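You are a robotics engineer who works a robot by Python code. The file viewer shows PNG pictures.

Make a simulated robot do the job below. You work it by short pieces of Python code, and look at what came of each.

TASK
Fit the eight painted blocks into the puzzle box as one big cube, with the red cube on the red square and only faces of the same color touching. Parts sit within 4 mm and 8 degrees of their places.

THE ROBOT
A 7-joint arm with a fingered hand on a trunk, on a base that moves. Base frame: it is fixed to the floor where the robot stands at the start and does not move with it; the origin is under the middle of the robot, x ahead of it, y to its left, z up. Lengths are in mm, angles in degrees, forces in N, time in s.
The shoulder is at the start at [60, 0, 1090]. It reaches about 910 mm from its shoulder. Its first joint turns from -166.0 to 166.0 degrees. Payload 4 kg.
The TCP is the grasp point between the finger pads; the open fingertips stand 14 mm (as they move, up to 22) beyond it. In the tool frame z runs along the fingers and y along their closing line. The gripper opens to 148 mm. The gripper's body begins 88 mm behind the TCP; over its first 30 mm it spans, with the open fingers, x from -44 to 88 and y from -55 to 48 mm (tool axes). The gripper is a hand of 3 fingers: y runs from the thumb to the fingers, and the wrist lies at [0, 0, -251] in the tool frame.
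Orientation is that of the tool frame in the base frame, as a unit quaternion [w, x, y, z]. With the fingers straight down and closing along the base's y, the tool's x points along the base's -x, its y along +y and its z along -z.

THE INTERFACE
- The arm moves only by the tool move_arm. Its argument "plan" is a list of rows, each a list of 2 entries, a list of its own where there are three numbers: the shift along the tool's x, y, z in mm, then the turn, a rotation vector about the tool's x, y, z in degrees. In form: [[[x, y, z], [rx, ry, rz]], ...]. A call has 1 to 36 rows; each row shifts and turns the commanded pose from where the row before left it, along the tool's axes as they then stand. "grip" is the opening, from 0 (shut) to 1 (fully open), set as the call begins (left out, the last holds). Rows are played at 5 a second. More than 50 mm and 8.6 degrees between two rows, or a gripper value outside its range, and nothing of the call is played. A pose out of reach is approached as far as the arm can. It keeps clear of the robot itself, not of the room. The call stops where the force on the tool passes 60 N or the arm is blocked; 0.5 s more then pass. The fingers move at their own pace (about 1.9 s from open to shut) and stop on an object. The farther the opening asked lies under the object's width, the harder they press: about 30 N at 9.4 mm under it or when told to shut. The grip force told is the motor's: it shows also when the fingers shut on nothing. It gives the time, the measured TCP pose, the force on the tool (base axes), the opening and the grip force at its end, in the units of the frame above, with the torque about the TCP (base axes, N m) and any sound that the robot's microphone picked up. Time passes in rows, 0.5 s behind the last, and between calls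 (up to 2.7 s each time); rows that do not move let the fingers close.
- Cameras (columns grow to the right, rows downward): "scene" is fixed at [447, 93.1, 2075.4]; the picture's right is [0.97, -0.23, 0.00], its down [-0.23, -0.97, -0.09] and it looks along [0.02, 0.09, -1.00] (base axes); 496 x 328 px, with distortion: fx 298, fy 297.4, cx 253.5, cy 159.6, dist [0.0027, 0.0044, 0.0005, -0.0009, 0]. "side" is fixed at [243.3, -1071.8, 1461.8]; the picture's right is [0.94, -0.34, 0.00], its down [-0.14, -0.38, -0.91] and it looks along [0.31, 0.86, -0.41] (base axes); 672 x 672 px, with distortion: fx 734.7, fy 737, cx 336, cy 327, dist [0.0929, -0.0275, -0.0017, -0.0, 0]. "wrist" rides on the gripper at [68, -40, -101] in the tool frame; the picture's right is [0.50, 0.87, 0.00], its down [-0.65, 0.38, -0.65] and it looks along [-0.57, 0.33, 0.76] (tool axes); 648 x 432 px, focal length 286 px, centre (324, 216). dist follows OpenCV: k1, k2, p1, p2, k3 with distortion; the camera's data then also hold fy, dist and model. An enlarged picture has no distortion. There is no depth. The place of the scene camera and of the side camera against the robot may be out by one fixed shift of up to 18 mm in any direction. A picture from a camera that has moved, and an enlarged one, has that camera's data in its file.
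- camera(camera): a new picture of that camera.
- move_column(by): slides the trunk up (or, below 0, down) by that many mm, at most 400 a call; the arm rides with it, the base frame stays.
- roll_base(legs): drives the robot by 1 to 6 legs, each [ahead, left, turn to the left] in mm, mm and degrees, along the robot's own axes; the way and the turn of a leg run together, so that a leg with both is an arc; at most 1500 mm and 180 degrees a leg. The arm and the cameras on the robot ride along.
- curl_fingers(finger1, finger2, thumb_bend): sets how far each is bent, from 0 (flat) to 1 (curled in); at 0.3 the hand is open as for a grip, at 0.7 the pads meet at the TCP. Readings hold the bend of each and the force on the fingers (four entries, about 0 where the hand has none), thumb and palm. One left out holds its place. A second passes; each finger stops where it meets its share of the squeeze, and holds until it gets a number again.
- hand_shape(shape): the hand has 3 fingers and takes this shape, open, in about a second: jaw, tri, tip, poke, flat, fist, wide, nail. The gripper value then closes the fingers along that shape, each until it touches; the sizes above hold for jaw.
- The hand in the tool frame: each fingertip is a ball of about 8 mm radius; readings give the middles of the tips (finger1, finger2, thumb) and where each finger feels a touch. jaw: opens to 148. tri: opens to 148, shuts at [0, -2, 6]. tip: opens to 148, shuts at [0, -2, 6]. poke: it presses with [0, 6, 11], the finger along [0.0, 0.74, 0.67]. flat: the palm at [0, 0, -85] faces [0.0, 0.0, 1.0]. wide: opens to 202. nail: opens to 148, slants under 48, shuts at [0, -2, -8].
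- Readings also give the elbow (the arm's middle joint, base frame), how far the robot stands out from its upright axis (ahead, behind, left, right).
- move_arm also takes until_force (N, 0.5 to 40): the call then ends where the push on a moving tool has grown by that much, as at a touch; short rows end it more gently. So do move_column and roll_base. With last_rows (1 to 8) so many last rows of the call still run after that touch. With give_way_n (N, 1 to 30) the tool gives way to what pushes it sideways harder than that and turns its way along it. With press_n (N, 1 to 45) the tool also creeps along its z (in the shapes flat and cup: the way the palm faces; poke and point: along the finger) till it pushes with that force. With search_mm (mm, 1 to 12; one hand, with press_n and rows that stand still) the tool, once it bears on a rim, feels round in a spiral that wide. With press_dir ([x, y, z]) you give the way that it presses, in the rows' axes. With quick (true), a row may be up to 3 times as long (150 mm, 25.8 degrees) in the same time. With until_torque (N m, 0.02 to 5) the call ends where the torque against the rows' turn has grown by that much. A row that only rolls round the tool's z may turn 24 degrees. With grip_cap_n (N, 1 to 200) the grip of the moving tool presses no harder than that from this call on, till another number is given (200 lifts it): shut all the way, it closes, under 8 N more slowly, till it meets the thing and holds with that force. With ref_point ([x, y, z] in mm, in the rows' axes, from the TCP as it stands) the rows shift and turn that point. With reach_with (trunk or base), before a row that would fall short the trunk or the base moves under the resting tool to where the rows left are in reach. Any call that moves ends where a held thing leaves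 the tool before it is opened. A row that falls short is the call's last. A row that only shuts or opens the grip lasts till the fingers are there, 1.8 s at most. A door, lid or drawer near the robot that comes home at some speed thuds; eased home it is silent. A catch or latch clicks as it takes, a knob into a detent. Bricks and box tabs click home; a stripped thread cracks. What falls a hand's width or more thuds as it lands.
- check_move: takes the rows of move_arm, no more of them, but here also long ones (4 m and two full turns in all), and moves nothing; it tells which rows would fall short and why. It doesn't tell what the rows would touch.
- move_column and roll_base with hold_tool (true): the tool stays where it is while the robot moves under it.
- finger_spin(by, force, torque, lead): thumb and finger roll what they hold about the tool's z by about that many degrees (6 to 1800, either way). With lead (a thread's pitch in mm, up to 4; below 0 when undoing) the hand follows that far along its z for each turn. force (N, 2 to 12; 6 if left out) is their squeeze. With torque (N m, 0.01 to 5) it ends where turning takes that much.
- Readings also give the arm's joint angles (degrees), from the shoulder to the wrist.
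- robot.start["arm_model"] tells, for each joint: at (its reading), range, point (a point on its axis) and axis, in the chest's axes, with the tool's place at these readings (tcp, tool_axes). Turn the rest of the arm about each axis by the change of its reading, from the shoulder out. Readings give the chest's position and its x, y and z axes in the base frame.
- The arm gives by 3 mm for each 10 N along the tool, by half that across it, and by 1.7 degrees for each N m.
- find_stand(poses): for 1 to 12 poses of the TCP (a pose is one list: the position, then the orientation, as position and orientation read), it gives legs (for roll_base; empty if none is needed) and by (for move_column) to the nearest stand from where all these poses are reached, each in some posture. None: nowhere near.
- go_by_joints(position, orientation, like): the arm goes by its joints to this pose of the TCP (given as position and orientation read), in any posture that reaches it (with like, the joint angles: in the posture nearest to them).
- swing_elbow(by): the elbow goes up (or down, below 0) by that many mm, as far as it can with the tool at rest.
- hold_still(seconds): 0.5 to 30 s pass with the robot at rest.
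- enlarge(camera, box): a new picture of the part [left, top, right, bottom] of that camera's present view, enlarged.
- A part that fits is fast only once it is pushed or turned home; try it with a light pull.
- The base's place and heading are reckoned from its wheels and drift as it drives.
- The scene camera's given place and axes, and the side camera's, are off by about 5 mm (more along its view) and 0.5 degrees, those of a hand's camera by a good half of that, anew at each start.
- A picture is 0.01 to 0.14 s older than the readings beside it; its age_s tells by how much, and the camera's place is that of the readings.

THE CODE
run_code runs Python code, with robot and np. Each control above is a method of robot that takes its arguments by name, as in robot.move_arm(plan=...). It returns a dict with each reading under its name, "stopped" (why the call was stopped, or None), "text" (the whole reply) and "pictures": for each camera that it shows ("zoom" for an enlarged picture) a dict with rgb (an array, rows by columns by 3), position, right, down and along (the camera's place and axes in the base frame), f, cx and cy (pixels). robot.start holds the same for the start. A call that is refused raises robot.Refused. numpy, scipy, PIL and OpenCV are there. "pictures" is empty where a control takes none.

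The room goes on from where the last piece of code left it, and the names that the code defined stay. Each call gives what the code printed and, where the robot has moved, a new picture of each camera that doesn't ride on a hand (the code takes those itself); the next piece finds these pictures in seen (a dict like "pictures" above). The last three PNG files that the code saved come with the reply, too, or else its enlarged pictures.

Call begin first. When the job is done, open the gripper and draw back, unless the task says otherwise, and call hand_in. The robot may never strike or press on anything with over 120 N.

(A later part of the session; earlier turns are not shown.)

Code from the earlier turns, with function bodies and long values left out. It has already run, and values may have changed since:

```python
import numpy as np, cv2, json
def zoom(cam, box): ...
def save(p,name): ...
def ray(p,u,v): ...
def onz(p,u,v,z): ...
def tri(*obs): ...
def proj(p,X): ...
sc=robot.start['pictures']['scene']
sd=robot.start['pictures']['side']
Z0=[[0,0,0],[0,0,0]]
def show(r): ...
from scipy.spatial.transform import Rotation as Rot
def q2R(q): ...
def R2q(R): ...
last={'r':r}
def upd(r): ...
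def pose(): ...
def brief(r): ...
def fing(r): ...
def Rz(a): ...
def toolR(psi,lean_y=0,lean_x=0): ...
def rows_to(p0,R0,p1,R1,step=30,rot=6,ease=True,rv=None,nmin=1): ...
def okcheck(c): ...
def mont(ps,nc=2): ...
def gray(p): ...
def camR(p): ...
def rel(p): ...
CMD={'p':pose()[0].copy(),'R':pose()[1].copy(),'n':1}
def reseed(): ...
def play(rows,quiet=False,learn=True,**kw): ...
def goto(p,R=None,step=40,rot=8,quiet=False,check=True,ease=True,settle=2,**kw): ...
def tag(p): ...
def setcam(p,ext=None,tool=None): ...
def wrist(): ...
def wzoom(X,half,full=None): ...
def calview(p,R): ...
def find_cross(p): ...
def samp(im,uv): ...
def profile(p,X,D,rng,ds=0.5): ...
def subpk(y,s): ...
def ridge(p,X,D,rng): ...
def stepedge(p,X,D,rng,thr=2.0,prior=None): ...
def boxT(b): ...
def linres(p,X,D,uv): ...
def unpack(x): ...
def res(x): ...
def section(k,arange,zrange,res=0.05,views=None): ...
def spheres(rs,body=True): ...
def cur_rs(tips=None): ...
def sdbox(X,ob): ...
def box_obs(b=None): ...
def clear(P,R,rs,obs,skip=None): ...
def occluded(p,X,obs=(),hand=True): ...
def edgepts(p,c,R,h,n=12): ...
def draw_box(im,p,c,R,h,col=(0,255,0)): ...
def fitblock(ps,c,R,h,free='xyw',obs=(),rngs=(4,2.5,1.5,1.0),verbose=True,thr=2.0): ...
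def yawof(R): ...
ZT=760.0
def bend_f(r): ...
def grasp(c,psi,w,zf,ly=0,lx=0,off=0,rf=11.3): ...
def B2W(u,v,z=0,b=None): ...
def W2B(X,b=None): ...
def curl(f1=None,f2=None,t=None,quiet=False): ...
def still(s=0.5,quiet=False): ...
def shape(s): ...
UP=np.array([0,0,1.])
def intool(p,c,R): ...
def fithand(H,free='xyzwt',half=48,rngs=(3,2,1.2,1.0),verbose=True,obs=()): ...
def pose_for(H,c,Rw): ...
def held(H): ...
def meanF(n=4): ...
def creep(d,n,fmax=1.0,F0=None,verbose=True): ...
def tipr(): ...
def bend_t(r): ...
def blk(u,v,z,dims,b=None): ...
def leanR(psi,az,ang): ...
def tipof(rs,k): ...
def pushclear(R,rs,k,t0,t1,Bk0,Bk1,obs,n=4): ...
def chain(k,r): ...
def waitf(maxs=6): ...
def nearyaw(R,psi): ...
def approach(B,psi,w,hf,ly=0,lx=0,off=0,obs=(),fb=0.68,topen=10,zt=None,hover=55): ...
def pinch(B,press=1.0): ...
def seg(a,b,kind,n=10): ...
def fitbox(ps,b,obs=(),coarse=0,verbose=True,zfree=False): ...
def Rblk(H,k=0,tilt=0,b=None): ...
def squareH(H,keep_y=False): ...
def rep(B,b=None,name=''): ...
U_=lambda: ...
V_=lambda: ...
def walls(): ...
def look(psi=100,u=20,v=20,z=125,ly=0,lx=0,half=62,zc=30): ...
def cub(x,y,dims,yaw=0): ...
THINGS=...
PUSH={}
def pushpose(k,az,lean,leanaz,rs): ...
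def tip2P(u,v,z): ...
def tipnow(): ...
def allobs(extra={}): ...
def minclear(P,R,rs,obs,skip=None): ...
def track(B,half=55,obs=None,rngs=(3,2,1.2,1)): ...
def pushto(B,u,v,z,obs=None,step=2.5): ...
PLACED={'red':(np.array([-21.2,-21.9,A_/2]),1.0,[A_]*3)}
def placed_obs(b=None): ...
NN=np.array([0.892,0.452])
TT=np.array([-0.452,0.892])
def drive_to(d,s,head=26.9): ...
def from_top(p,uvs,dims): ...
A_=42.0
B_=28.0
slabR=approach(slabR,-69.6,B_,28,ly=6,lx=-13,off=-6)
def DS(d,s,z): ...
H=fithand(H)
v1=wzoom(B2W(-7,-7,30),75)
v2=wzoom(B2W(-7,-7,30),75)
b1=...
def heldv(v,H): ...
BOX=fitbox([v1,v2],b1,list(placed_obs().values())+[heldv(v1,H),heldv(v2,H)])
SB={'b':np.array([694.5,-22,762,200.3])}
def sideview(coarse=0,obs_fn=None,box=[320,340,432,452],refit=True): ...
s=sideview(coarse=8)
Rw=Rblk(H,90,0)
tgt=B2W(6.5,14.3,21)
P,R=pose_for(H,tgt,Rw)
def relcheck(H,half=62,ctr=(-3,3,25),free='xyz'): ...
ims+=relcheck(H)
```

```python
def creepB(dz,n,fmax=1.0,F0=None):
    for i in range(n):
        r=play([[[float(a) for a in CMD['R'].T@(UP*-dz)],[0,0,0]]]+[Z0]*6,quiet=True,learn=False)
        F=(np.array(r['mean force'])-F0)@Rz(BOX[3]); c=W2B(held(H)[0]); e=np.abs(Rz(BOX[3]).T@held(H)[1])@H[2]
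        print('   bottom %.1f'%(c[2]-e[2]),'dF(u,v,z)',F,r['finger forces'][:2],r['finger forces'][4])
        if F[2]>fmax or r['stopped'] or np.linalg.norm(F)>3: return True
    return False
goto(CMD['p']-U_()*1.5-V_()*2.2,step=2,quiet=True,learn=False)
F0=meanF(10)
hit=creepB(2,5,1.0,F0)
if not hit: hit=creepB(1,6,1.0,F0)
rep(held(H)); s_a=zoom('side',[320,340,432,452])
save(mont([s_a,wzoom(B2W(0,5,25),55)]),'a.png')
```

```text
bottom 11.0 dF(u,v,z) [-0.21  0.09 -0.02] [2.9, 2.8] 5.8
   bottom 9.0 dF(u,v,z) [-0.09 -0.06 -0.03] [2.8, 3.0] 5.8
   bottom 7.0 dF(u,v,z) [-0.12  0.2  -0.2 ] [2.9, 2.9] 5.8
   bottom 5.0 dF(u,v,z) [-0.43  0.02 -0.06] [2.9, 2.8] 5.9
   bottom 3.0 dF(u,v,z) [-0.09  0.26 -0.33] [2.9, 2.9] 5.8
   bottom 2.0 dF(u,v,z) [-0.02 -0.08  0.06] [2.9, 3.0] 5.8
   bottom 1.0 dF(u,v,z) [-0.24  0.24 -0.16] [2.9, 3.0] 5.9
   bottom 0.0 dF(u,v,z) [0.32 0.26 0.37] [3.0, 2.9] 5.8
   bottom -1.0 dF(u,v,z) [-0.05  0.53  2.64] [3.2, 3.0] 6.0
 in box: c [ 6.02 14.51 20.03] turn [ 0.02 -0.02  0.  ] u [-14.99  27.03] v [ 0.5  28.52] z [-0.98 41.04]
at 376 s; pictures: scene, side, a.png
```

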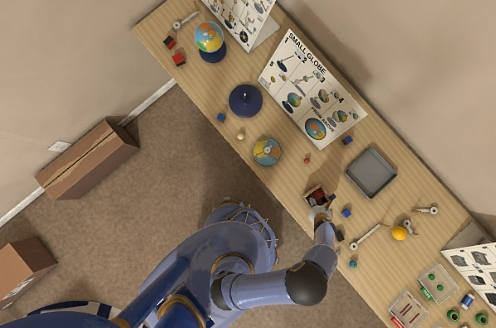

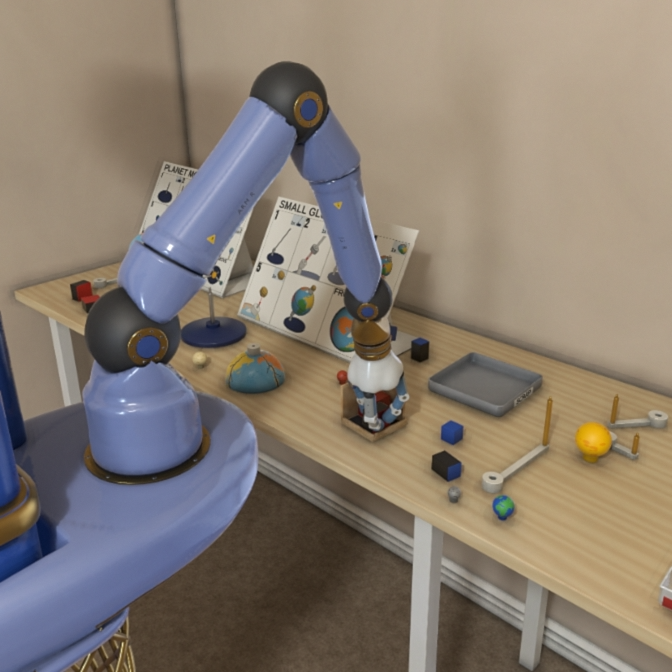

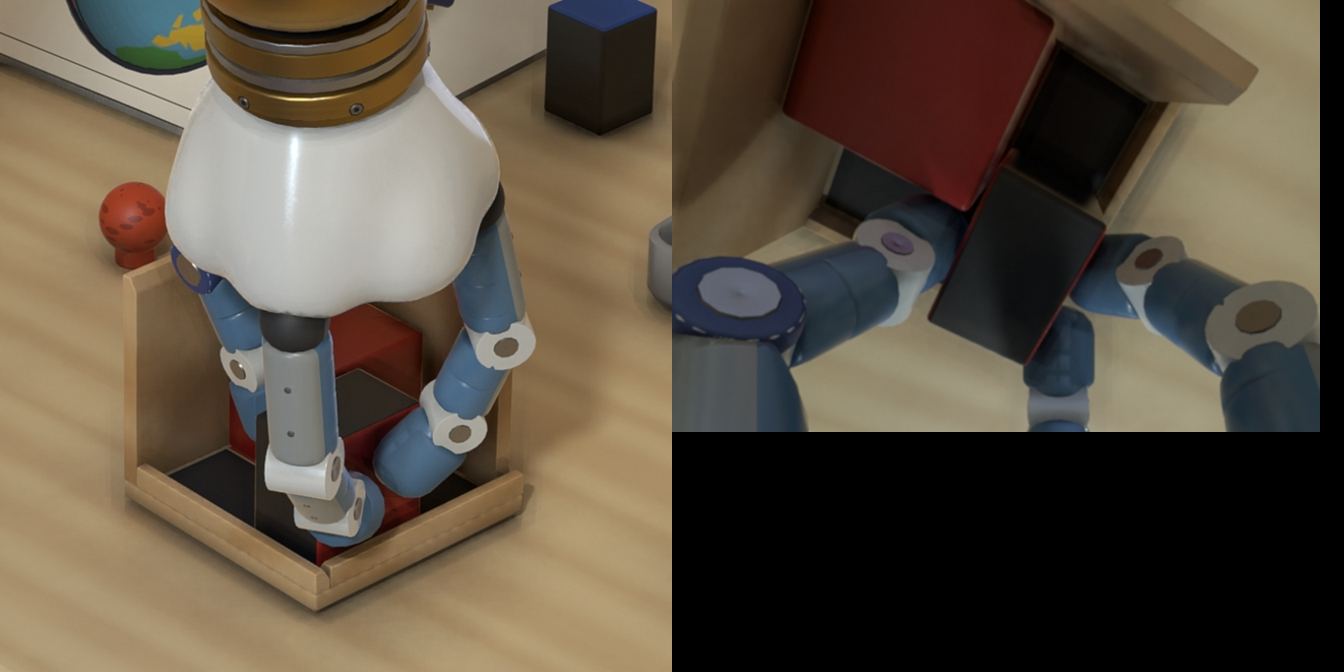

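```python
def release(rt,fb=0.64,out=None):
    goto(CMD['p']+UP*0.6,quiet=True,learn=False); curl(fb,fb,bend_t(rt),True); still(1)
release(40)
p0=CMD['p'].copy()
goto(p0+UP*16+U_()*1.5,step=4,quiet=True); print(last['r']['mean force'],last['r']['finger forces'])
goto(p0+UP*95+U_()*10+V_()*6,step=20,quiet=True)
shape('jaw')
PLACED['red']=(np.array([-21.6,-22.1,21]),1.0,[42]*3)
PLACED['slabV']=(np.array([6.5,14.3,21]),0,[42,28,42])
def survey(psis=(20,75),names=None,coarse=2,z=125,zc=30):
    global BOX
    V=[look(p,15,15,z=z,zc=zc) for p in psis]
    BOX=fitbox(V,BOX,list(placed_obs().values()),coarse=coarse); ims=last['ims']
    for n in (names or PLACED):
        po=placed_obs(); B=fitblock(V,*po[n],'xyw',obs=walls()+[o for m,o in po.items() if m!=n],rngs=(2,1.5,1,0.8),verbose=False); rep(B,name=n)
        PLACED[n]=(W2B(B[0]),(yawof(B[1])-BOX[3]+180)%360-180,PLACED[n][2])
        for im,v in zip(ims,V): draw_box(im,v,*B,col=(0,255,255))
    last['V']=V
    return ims
ims=survey(); save(mont(ims),'a.png')
def searchpush(name,t0,t1,az,ks=(1,2),leans=(8,15,25),top=6,dps=(-30,-15,0,15,30)):
    po=placed_obs(); B0_=po.pop(name); B1_=(B0_[0]+(B2W(*t1)-B2W(*t0))*[1,1,0],B0_[1],B0_[2]); out=[]
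    obs={**box_obs(),**THINGS,**po}
    for k in ks:
        for ra in (82,112):
          for rb in (82,112):
            rs=[0,0,0]; rs[k]=11.3; rs[(k+1)%3]=ra; rs[(k+2)%3]=rb
            for dp in dps:
                for lean in leans:
                    for la in (-30,0,30,60):
                        R=leanR(BOX[3]+az+dp+{0:-60,1:60,2:180}[k],BOX[3]+az+(la if az<45 else -la),lean)
                        m=99
                        for s in (0,0.5,1):
                            t=B2W(*t0)*(1-s)+B2W(*t1)*s; o=dict(obs); o['blk']=(B0_[0]*(1-s)+B1_[0]*s,B0_[1],B0_[2])
                            c=clear(t-R@tipof(rs,k),R,rs,o,skip={n:[k*10+3] for n in list(o)})
                            for nm,(d,i) in c.items():
                                if i//10==k: d+=4
                                if d<m: m,who=d,(nm,i)
                        out.append((round(m,1),k,rs,dp,lean,az+(la if az<45 else -la),who))
    out.sort(key=lambda a:-min(a[0],8)+a[4]*0.03+abs(a[3])*0.02+(sum(a[2])-175)*0.01)
    for a in out[:top]: print(a)
searchpush('slabV',(35,14.3,23),(6,14.3,23),0,ks=(1,))
```

```text
t 378.9 pos [688.2, -54.5, 801.1] psi -69.6 tilt 14.6 F [-0.05, 0.04, -0.01] stop None j [14.1, 36.3, 4.3, 125.3, 39.7, 7.7, 46.7]
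   fingers gap 38.4 gf 0.0 bend [0.64, 0.64, 0.52] ff [0.0, 0.0, 0.0, 0.0, 0.1, 0.0] tips [[17.2, 10.1, 6.9], [-16.3, 8.6, 6.3], [0.0, -41.4, 5.5]] {}
[-0.09, -0.13, -0.32] [0.0, 0.0, 0.1, 0.0, 0.0, 0.0]
box [689.68 -22.42 768.25 200.45] n 231 inl 0.81 med 0.19
red in box: c [-21.54 -22.01  21.  ] turn [ 0.    0.   -0.38] u [-42.68  -0.4 ] v [-43.14  -0.87] z [ 0. 42.]
slabV in box: c [ 7.11 13.2  21.  ] turn [ 0.    0.   -1.54] u [-14.26  28.48] v [-1.36 27.76] z [ 0. 42.]
(8.0, 1, [82, 11.3, 112], 0, 15, 30, ('wallL', 21))
(8.6, 1, [82, 11.3, 112], 15, 8, -30, ('blk', 12))
(8.7, 1, [82, 11.3, 112], 15, 8, 0, ('blk', 12))
(8.5, 1, [82, 11.3, 112], 15, 8, 30, ('blk', 12))
(8.1, 1, [82, 11.3, 112], 15, 8, 60, ('blk', 12))
(8.4, 1, [82, 11.3, 112], 0, 25, -30, ('wallL', 20))
at 391 s; pictures: scene, side, a.png
```

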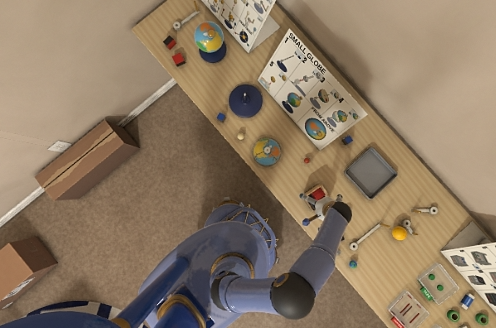

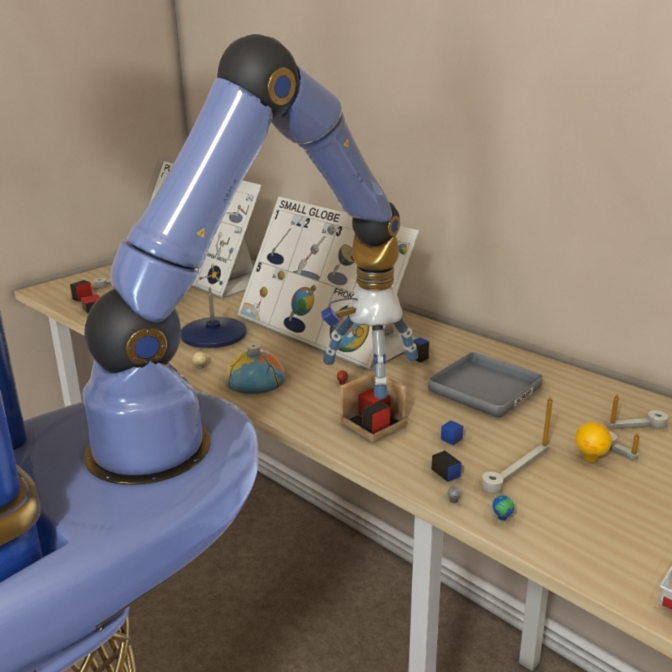

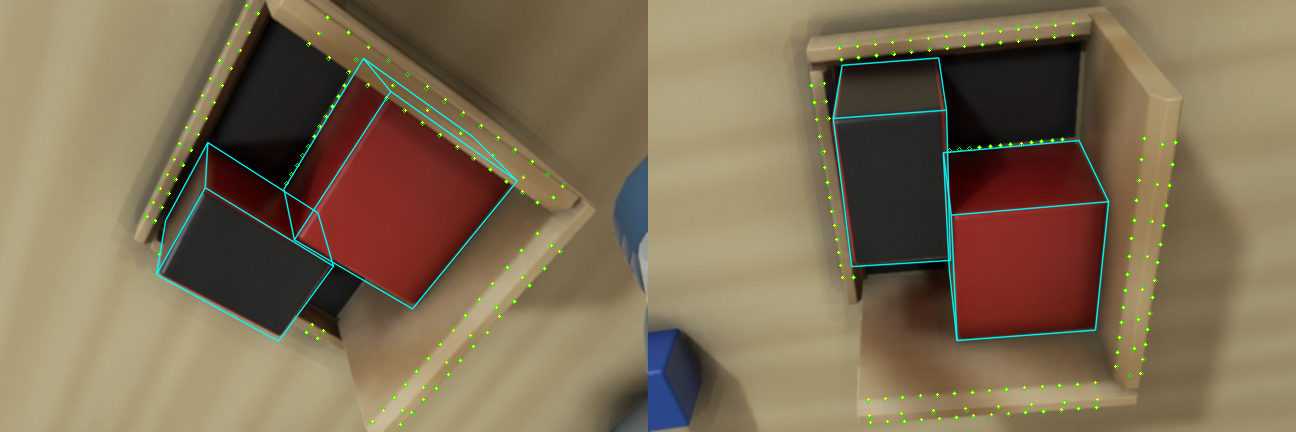

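```python
def pushpose(k,az,lean,leanaz,rs,dp=0):
    psi=BOX[3]+az+dp+{0:-60,1:60,2:180}[k]; R=leanR(psi,BOX[3]+leanaz,lean)
    PUSH.update(R=R,k=k,rs=rs,tip=tipof(rs,k)); return R
def bends(rs): return [0.0 if r>100 else (bend_f(r) if k<2 else bend_t(r)) for k,r in enumerate(rs)]
def others(name): return [o for n,o in placed_obs().items() if n!=name]
rs=[82,11.3,112]; R=pushpose(1,0,8,30,rs,15)
goto(tip2P(42,14,125),toolR(0),quiet=True); goto(tip2P(42,14,125),R,quiet=True)
curl(*bends(rs),True); waitf(); fing(last['r'])
for t in [(42,14,70),(42,14,23),(20,14,23),(5,14,23)]: print(t,minclear(tip2P(*t),R,cur_rs(),{**allobs(),'red':placed_obs()['red']}))
goto(tip2P(42,14,60),R,step=20,quiet=True); goto(tip2P(42,14,23),R,step=10)
B=track(placed_obs()['slabV'],obs=others('slabV'))
goto(tip2P(35.5,13.8,23),R,step=2.5,quiet=True)
for u in (29,21,13,9):
    B=pushto(B,u,13.6,23,obs=others('slabV'))
ims=last['ims']
save(mont(ims+[zoom('side',[320,340,432,452])]),'a.png')
```

```text
fingers gap 155.3 gf 0.0 bend [0.3, 0.68, 0.01] ff [0.0, 0.0, 0.1, 0.0, 0.1, 0.0] tips [[71.1, 41.7, 6.0], [-10.5, 6.2, 6.5], [0.8, -112.8, -14.0]] {}
(42, 14, 70) [(33.5, 'wallR', 3), (43.7, 'red', 13), (45.0, 'wallL', 22), (53.3, 'rimU', 13)]
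(42, 14, 23) [(7.5, 'rimU', 13), (10.7, 'wallL', 21), (13.2, 'rimV', 13), (14.0, 'floor', 13)]
(20, 14, 23) [(8.1, 'rimU', 13), (10.7, 'wallL', 21), (12.0, 'rimV', 13), (12.9, 'floor', 13)]
(5, 14, 23) [(6.6, 'red', 13), (10.7, 'wallL', 21), (12.0, 'rimV', 13), (12.9, 'floor', 13)]
t 406.1 pos [664.7, -45.3, 798.8] psi -84.3 tilt 8.0 F [0.3, 0.28, 0.05] stop None j [-0.5, 36.4, -7.5, 124.1, 33.9, 15.1, 73.0]
   dev [ 0.88 -0.92  0.09] [-0.06 -0.13 -0.06]
 in box: c [ 6.27 12.57 21.  ] turn [0.   0.   0.11] u [-14.76  27.3 ] v [-1.47 26.61] z [-0. 42.]
tip [29.  13.6 23. ] F(u,v,z) [ 0.04 -0.06 -0.04] [0.1, 0.2, 0.1, 0.1, 0.0, 0.0] [33.5, 16.7, 74.0]
 in box: c [-0.07 12.94 21.  ] turn [0.   0.   1.21] u [-21.36  21.22] v [-1.5  27.38] z [-0. 42.]
tip [21.  13.6 23. ] F(u,v,z) [0.01 0.04 0.03] [0.0, 0.1, 0.0, 0.0, 0.0, 0.0] [33.1, 17.9, 74.7]
 in box: c [-8.22 12.65 21.  ] turn [0.   0.   0.63] u [-29.37  12.93] v [-1.58 26.87] z [ 0. 42.]
tip [13.  13.6 23. ] F(u,v,z) [ 0.09 -0.09 -0.13] [0.0, 0.1, 0.0, 0.0, 0.0, 0.0] [32.8, 19.0, 75.2]
 in box: c [-15.44  12.22  21.  ] turn [0.   0.   1.24] u [-36.74   5.85] v [-2.23 26.67] z [ 0. 42.]
tip [ 9.  13.6 23. ] F(u,v,z) [-0.01 -0.17  0.03] [0.0, 0.1, 0.1, 0.0, 0.0, 0.0] [32.7, 19.4, 75.4]
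 in box: c [-19.09  12.52  21.  ] turn [0.   0.   0.83] u [-40.29   2.11] v [-1.78 26.82] z [ 0. 42.]
at 415 s; pictures: scene, side, a.png
```

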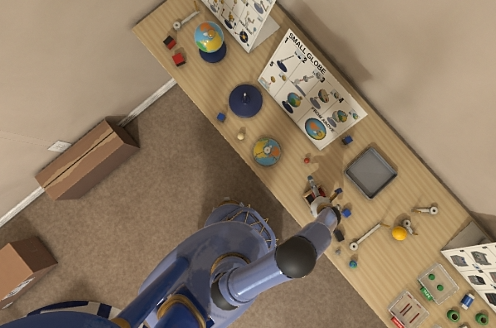

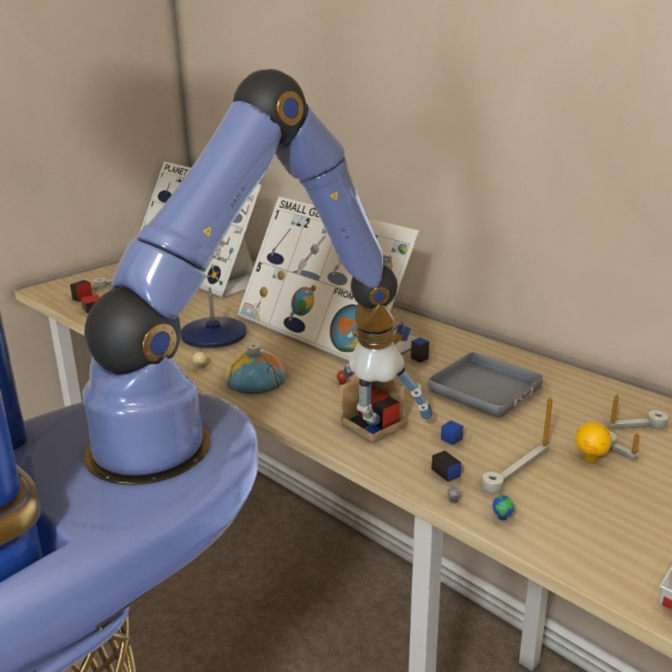

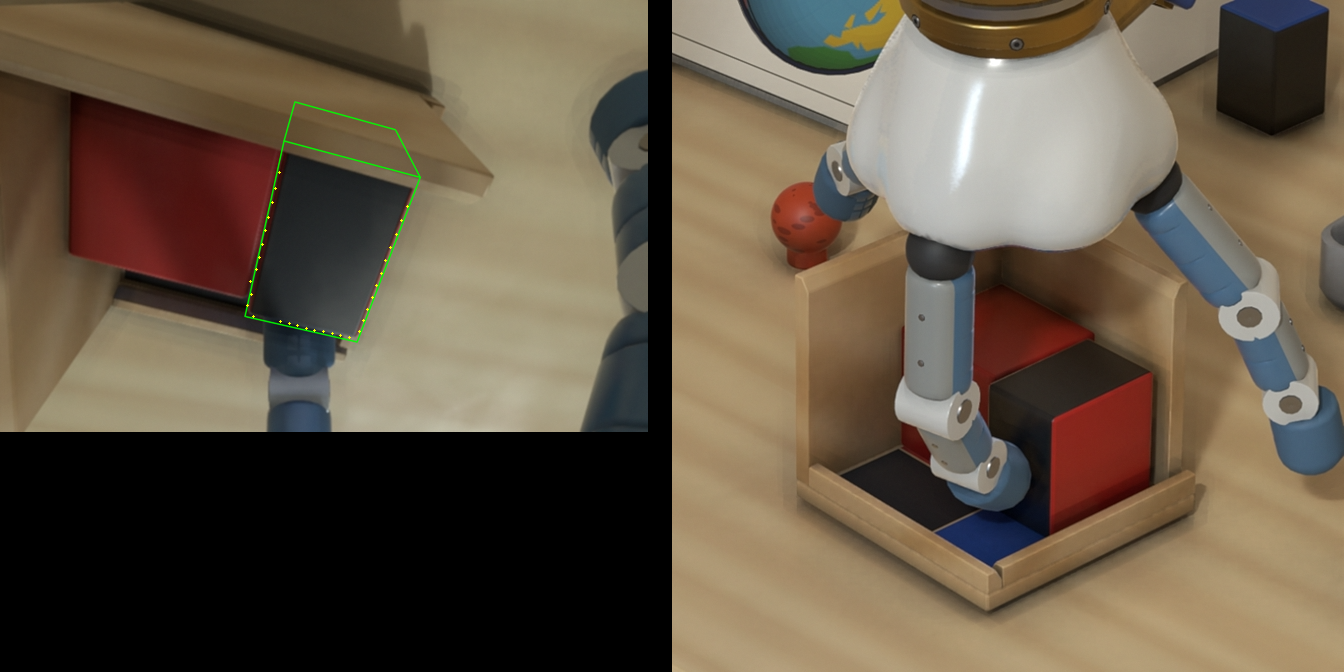

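```python
for u in (6.5,5.4): B=pushto(B,u,13.6,23,obs=others('slabV'))
goto(tip2P(12,13.6,24),R,step=3,quiet=True)
cl=[minclear(tip2P(*t),R,cur_rs(),allobs()) for t in [(12,0,24),(12,-15,24),(5.5,-15,24)]]; print(cl)
if min(c[0][0] for c in cl)>4:
    goto(tip2P(12,-15,24),R,step=6,quiet=True); goto(tip2P(7,-15,24),R,step=2,quiet=True); goto(tip2P(5.4,-15,24),R,step=1,quiet=True); print(last['r']['finger forces'])
    goto(tip2P(14,-15,26),R,step=3,quiet=True); goto(tip2P(16,0,30),R,step=6,quiet=True)
goto(tip2P(22,10,65),R,step=12,quiet=True); goto(tip2P(25,14,125),R,step=25,quiet=True)
shape('jaw')
PLACED['slabV']=(np.array([-22,13.2,21]),0,[42,28,42])
ims=survey((30,100),coarse=3); save(mont(ims),'a.png')
```

```text
tip [ 6.5 13.6 23. ] F(u,v,z) [ 0.26  0.   -0.22] [0.1, 0.2, 0.0, 0.0, 0.0, 0.0] [32.6, 19.8, 75.6]
 in box: c [-22.02  12.45  21.  ] turn [0.   0.   0.87] u [-43.23  -0.81] v [-1.87 26.77] z [ 0. 42.]
tip [ 5.4 13.6 23. ] F(u,v,z) [0.09 0.   0.03] [0.0, 0.3, 0.0, 0.1, 0.0, 0.0] [32.5, 20.1, 75.8]
 in box: c [-23.    12.51  21.  ] turn [0.   0.   0.64] u [-44.15  -1.84] v [-1.72 26.75] z [ 0. 42.]
[[(11.8, 'wallR', 1), (13.7, 'rimU', 13), (13.9, 'floor', 13), (20.6, 'rimV', 3)], [(-3.0, 'wallR', 1), (13.6, 'rimV', 3), (13.7, 'rimU', 13), (13.9, 'floor', 13)], [(-2.8, 'wallR', 1), (13.9, 'floor', 13), (16.5, 'rimV', 3), (18.0, 'rimU', 13)]]
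box [689.68 -22.29 768.25 200.11] n 282 inl 0.69 med 0.25
red in box: c [-21.16 -21.86  21.  ] turn [0.   0.   1.24] u [-42.61   0.29] v [-43.31  -0.41] z [ 0. 42.]
slabV in box: c [-21.95  12.52  21.  ] turn [0.   0.   1.39] u [-43.29  -0.62] v [-1.98 27.03] z [ 0. 42.]
at 431 s; pictures: scene, side, a.png
```

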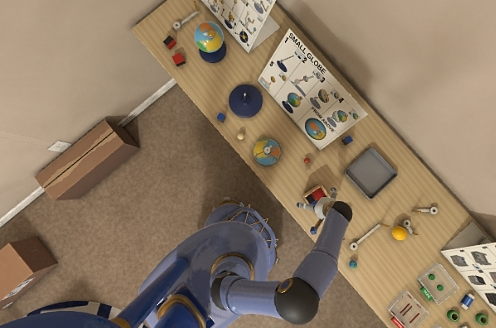

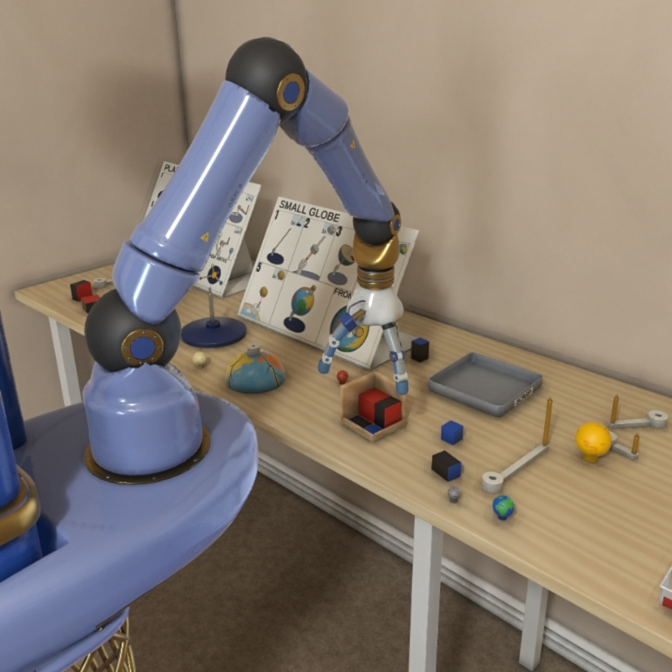

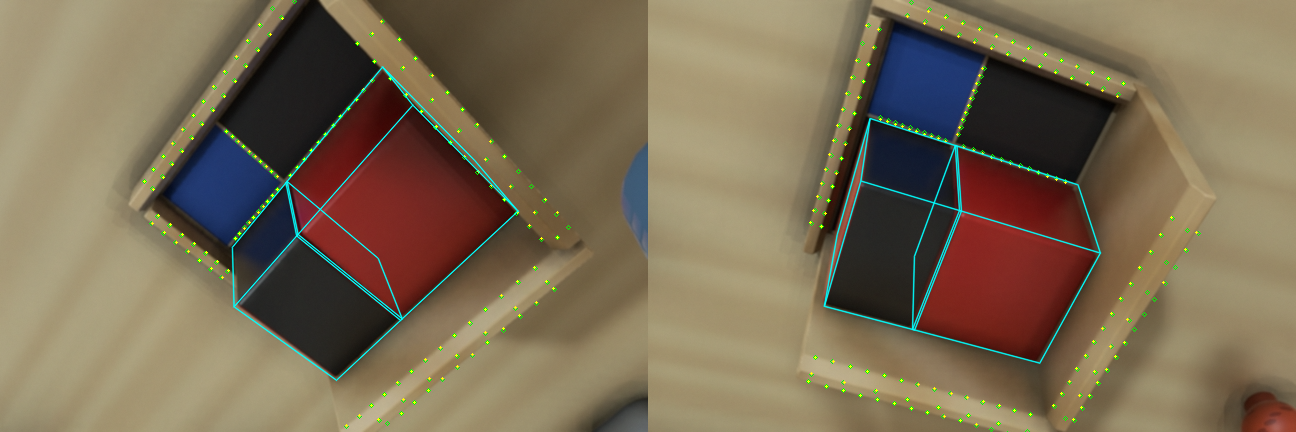

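```python
def align(p,bv,b):
    Rr=Rz(b[3]-bv[3]); q=dict(p); q['position']=b[:3]+Rr@(p['position']-bv[:3])
    for k in('right','down','along'): q[k]=Rr@p[k]
    q['tool']=(b[:3]+Rr@(p['tool'][0]-bv[:3]),Rr@p['tool'][1]); return q
def survey(psis=(30,100),names=None,coarse=2,z=125,zc=30,uv=(15,15)):
    global BOX
    V=[look(p,*uv,z=z,zc=zc) for p in psis]
    b0=fitbox(V,BOX,list(placed_obs().values()),coarse=coarse,verbose=False); bs=[];ims=[]
    for v in V: bs.append(fitbox([v],b0,list(placed_obs(b0).values()),coarse=1.2)); ims+=last['ims']
    BOX=np.mean(bs,0); V=[align(v,b,BOX) for v,b in zip(V,bs)]
    for n in (names or PLACED):
        po=placed_obs(); B=fitblock(V,*po[n],'xyw',obs=walls()+[o for m,o in po.items() if m!=n],rngs=(2,1.5,1,0.8),verbose=False); rep(B,name=n)
        PLACED[n]=(W2B(B[0]),(yawof(B[1])-BOX[3]+180)%360-180,PLACED[n][2])
        for im,v in zip(ims,V): draw_box(im,v,*B,col=(0,255,255))
    last['V']=V
    return ims
rs=[112,11.3,112]
for dp in (-15,0,15):
  for lean,la in ((8,30),(15,30),(15,60)):
    R=pushpose(1,0,lean,la,rs,dp); print(dp,lean,la,[minclear(tip2P(*t),R,rs,allobs())[0] for t in [(14,-18,60),(14,-18,24),(5.5,-18,24)]])
```

```text
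-15 8 30 [(12.5, 'wallL', 11), (12.0, 'wallL', 11), (11.2, 'wallL', 11)]
-15 15 30 [(13.1, 'wallL', 11), (12.9, 'rimU', 13), (12.9, 'wallL', 11)]
-15 15 60 [(14.9, 'wallL', 11), (13.0, 'rimU', 13), (14.0, 'floor', 13)]
0 8 30 [(15.3, 'wallL', 13), (13.0, 'rimU', 13), (14.0, 'floor', 13)]
0 15 30 [(15.3, 'wallL', 13), (12.8, 'rimU', 13), (14.0, 'floor', 13)]
0 15 60 [(15.3, 'wallL', 13), (12.5, 'blue', 3), (10.0, 'blue', 3)]
15 8 30 [(15.3, 'wallL', 13), (5.0, 'wallR', 1), (7.1, 'wallR', 1)]
15 15 30 [(15.3, 'wallL', 13), (9.1, 'wallR', 1), (9.6, 'wallR', 1)]
15 15 60 [(15.3, 'wallL', 13), (7.9, 'wallR', 1), (8.0, 'wallR', 0)]
at 431 s; pictures: none, as the robot has not moved
```

```python
R=pushpose(1,0,8,30,rs,0)
goto(tip2P(14,-18,125),toolR(0),quiet=True); goto(tip2P(14,-18,125),R,quiet=True)
curl(*bends(rs),True); waitf(); fing(last['r'])
goto(tip2P(14,-18,60),R,step=20,quiet=True); goto(tip2P(14,-18,24),R,step=10,quiet=True)
goto(tip2P(8,-18,24),R,step=2,quiet=True); goto(tip2P(5.6,-18,24),R,step=1,quiet=True,settle=4); print(last['r']['finger forces'])
sa=zoom('side',[320,340,432,452])
goto(tip2P(14,-18,26),R,step=3,quiet=True); goto(tip2P(18,-16,65),R,step=12,quiet=True); goto(tip2P(20,-10,125),R,step=25,quiet=True)
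shape('jaw')
ims=survey((30,100),coarse=3); save(mont(ims+[sa]),'a.png')
```

```text
fingers gap 182.5 gf 0.1 bend [0.0, 0.68, 0.0] ff [0.1, 0.0, 0.0, 0.1, 0.1, 0.0] tips [[100.9, 57.9, -18.3], [-9.5, 6.0, 6.8], [-0.3, -110.8, -15.0]] {}
[0.0, 0.0, 0.0, 0.1, 0.0, 0.0]
box [689.49 -21.84 768.25 200.35] n 135 inl 0.93 med 0.08
box [690.28 -22.14 768.25 200.24] n 154 inl 0.97 med 0.09
red in box: c [-21.28 -22.22  21.  ] turn [0.   0.   0.76] u [-42.56  -0.01] v [-43.5   -0.95] z [ 0. 42.]
slabV in box: c [-21.95  12.78  21.  ] turn [ 0.    0.   -0.08] u [-42.97  -0.93] v [-1.25 26.81] z [ 0. 42.]
at 465 s; pictures: scene, side, a.png
```

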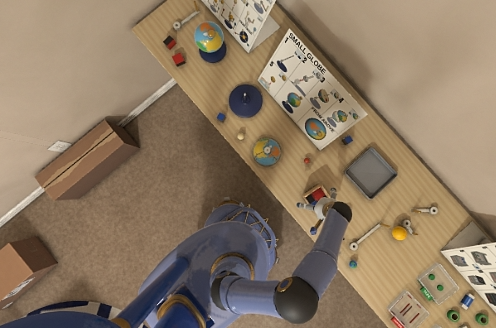

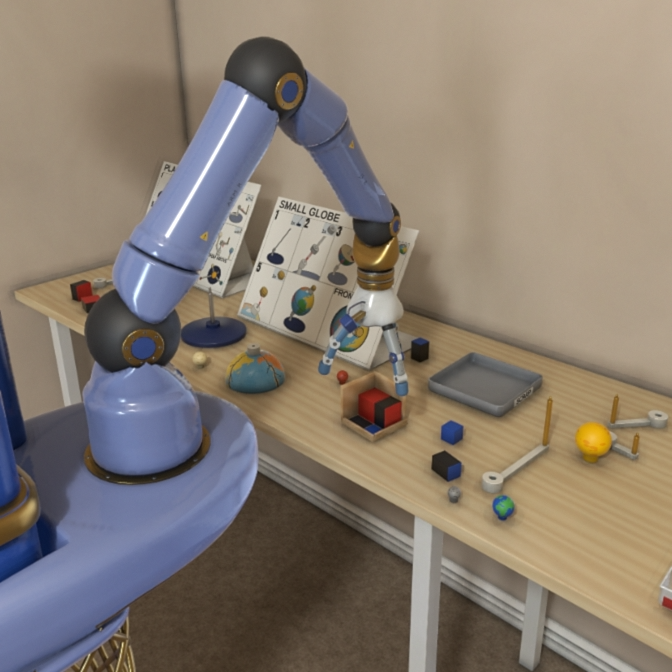

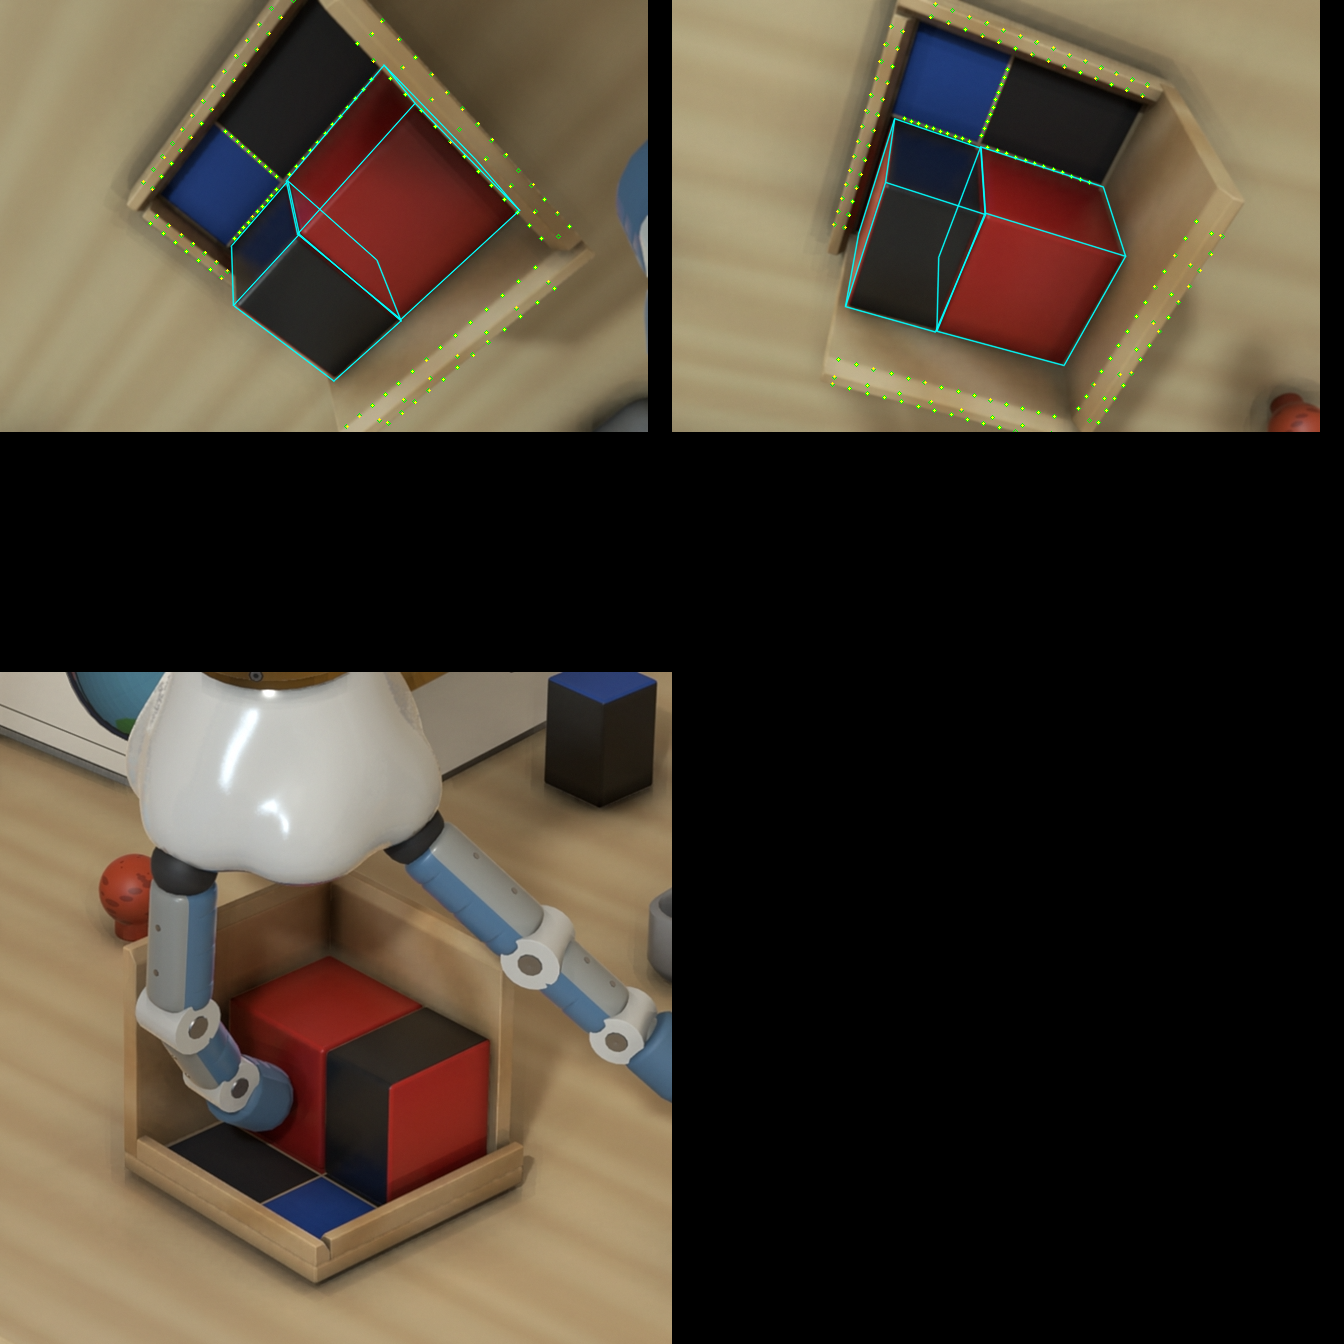

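```python
goto(DS(540,-300,1040),toolR(60),quiet=True)
drive_to(195,180)
goto(DS(540,500,1000),toolR(90),quiet=True)
goto(DS(530,560,920),toolR(110))
f=wrist(); v1=wzoom(np.array([240,780,780]),110,f)
save(mont([f,v1,zoom('scene',[130,0,250,80]),zoom('side',[50,220,200,370])]),'a.png')
```

```text
drove None [96.1, 251.3, 25.5] d,s 199.30880000000002 180.72240000000002
t 478.7 pos [218.9, 737.9, 919.0] psi 110.1 tilt 0.2 F [0.31, 0.47, -0.09] stop None j [-29.7, 35.3, 35.5, 101.6, -25.7, 51.3, -8.1]
   dev [-0.74 -1.18 -1.  ] [ 0.04 -0.23  0.15]
at 479 s; pictures: scene, side, a.png
```

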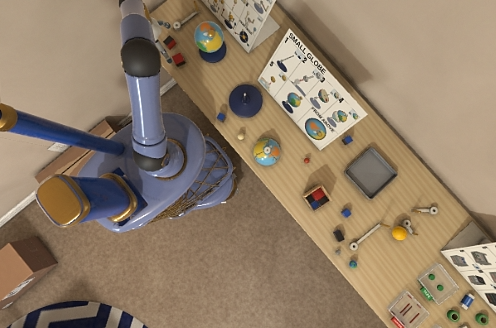

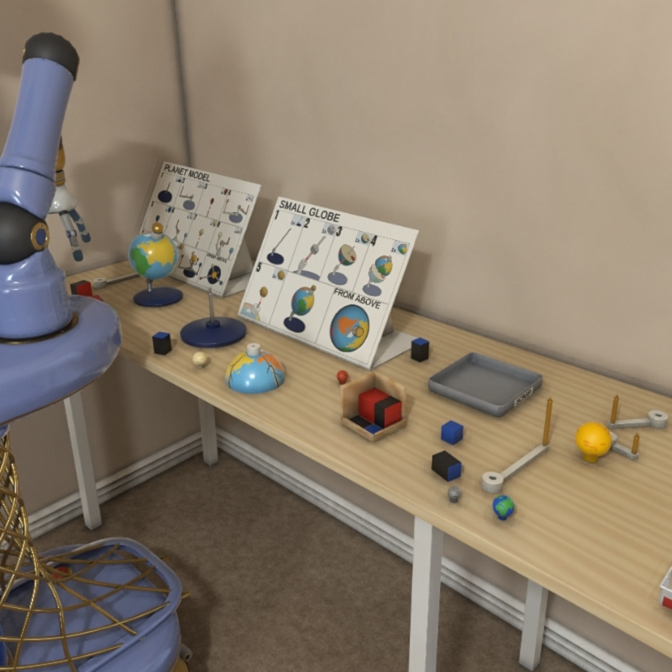

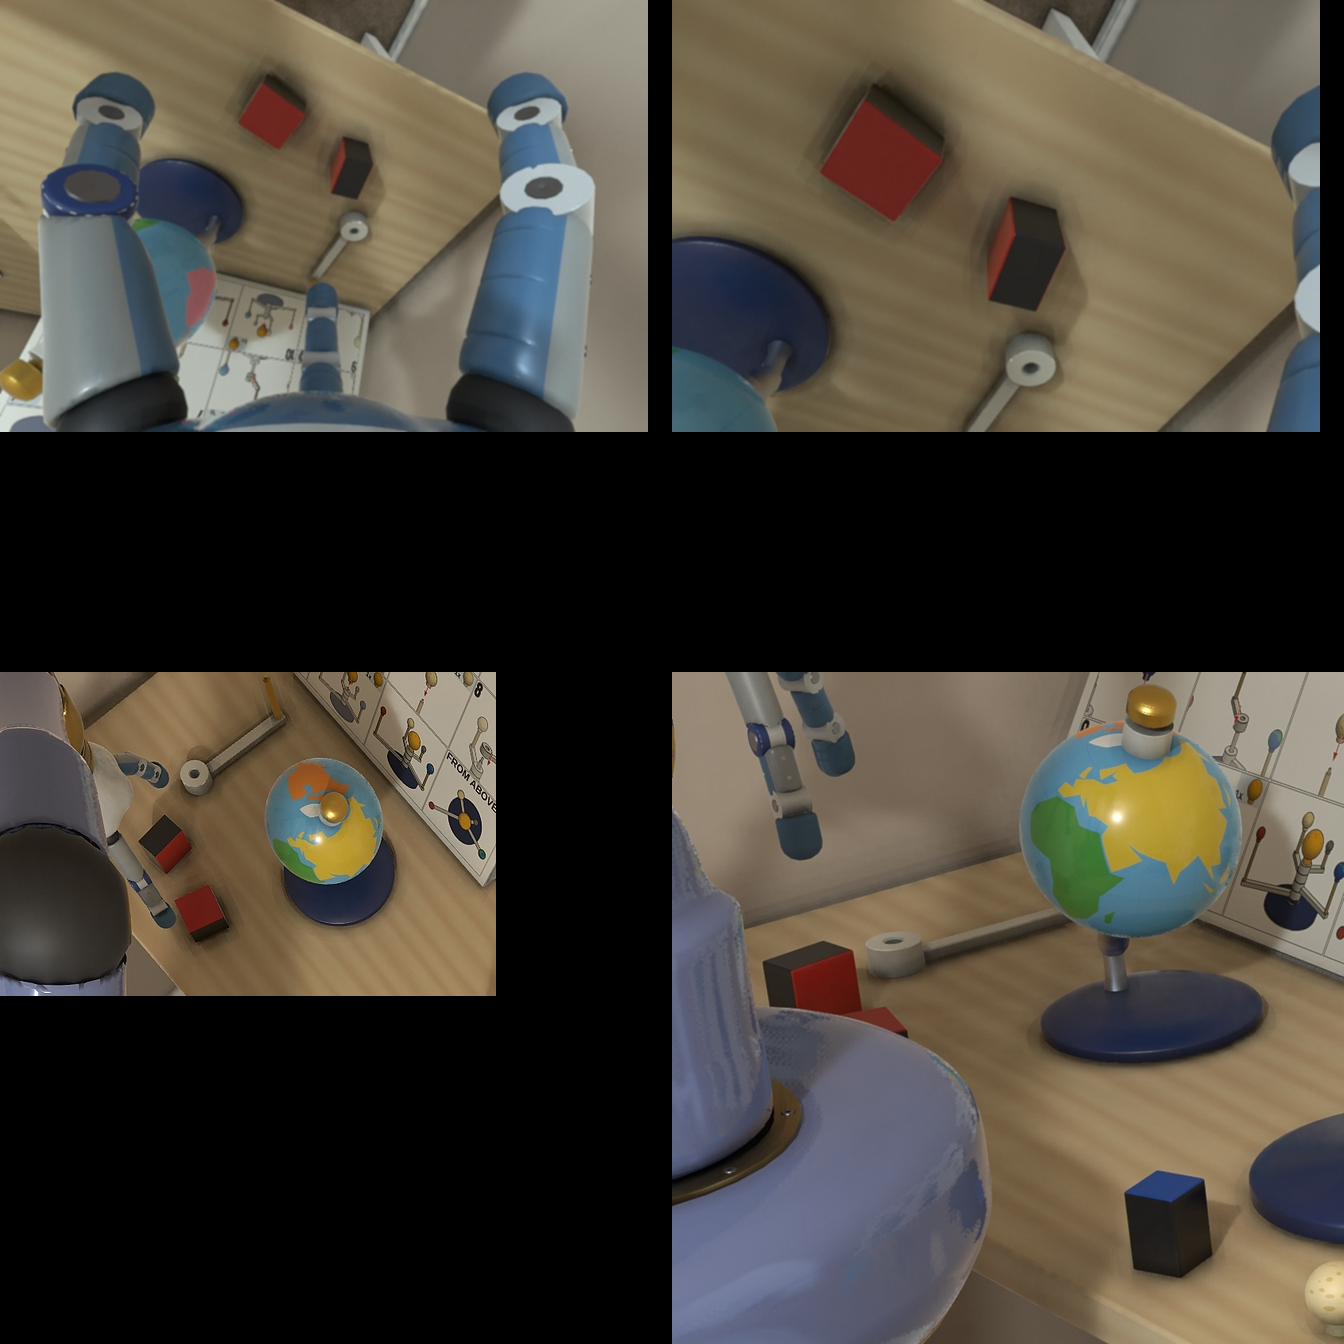

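```python
slabL=from_top(v1,[(338,236),(318,299),(362,309),(392,246)],[A_,B_,A_]); flat=from_top(v1,[(196,100),(270,158),(223,221),(149,171)],[A_,A_,B_])
print(slabL[0],yawof(slabL[1]),flat[0],yawof(flat[1]))
hub=onz(v1,358,360,ZT+16); print('hub',hub)
goto([215,790,900],toolR(60),quiet=True); v2=wzoom((slabL[0]+flat[0])/2,90)
slabL=fitblock([v1,v2],*slabL,'xyw',rngs=(5,3,2,1)); flat=fitblock([v1,v2],*flat,'xyw',rngs=(5,3,2,1))
ims=last['ims']
for im,v in zip(ims,(v1,v2)): draw_box(im,v,*slabL)
g,e=tri((sc,209,37),(sd,153,255)); print('globe',g,e)
NEAR={'hub':cub(hub[0],hub[1],[34,34,20]),'flat':flat,'globe':(g+[-5,3,6],np.eye(3),np.array([60,60,85.])),'gbase':cub(420,720,[130,130,14])}
for psi in (yawof(slabL[1]),yawof(slabL[1])+180):
    P,R,rt=grasp(slabL[0],psi,A_,ZT+27,8,0,0); print(psi,P,minclear(P+toolR(psi)[:,1]*4,R,[11.3,11.3,rt+10],NEAR),minclear(P+toolR(psi)[:,1]*4+UP*55,R,[11.3,11.3,rt+10],NEAR))
    print(robot.check_move(plan=rows_to(CMD['p'],CMD['R'],P,R,60,15,False))['text'])
save(mont(ims),'a.png')
```

```text
sides 39.1504298148771 25.65638965659967
sides 40.08356493651831 40.45907023792074
[242.55 804.91 781.  ] 34.73037319979856 [261.94 722.65 774.  ] 100.86001568721566
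hub [288.14 875.78 776.  ]
code21:100: RuntimeWarning: invalid value encountered in arccos
  if verbose: print('fit c',c,'yaw %.1f'%yawof(R),'tilt %.1f'%np.degrees(np.arccos(np.abs(R[2]).max())),'dims',2*h,'n',len(e),'inl %.2f'%np.mean(abs(e)<0.4),'med %.2f'%np.median(abs(e)))
fit c [242.36 806.49 781.  ] yaw 33.1 tilt nan dims [42. 28. 42.] n 207 inl 0.77 med 0.17
fit c [262.58 722.85 774.  ] yaw 101.2 tilt 0.0 dims [42. 42. 28.] n 214 inl 0.77 med 0.23
globe [410.99 756.49 865.85] [0.6, 0.6]
33.138783271366535 [262.65 819.74 793.73] [(13.7, 'hub', 2), (17.0, 'table', -1), (18.0, 'globe', 40), (44.7, 'flat', 23)] [(18.0, 'globe', 40), (57.6, 'hub', 3), (72.0, 'table', -1), (73.4, 'flat', 23)]
every row is in reach
fingertips at the last pose, as now bent (base frame): [[257.0, 901.0, 783.0], [335.0, 782.0, 783.0], [194.0, 775.0, 800.0]]
213.13878327136655 [222.06 793.24 793.73] [(17.0, 'table', -1), (24.0, 'flat', 1), (27.1, 'hub', 23), (36.4, 'globe', 41)] [(37.1, 'globe', 41), (60.0, 'flat', 3), (68.9, 'hub', 23), (72.0, 'table', -1)]
every row is in reach
fingertips at the last pose, as now bent (base frame): [[228.0, 712.0, 783.0], [150.0, 831.0, 783.0], [291.0, 838.0, 800.0]]
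at 481 s; pictures: scene, side, a.png
```

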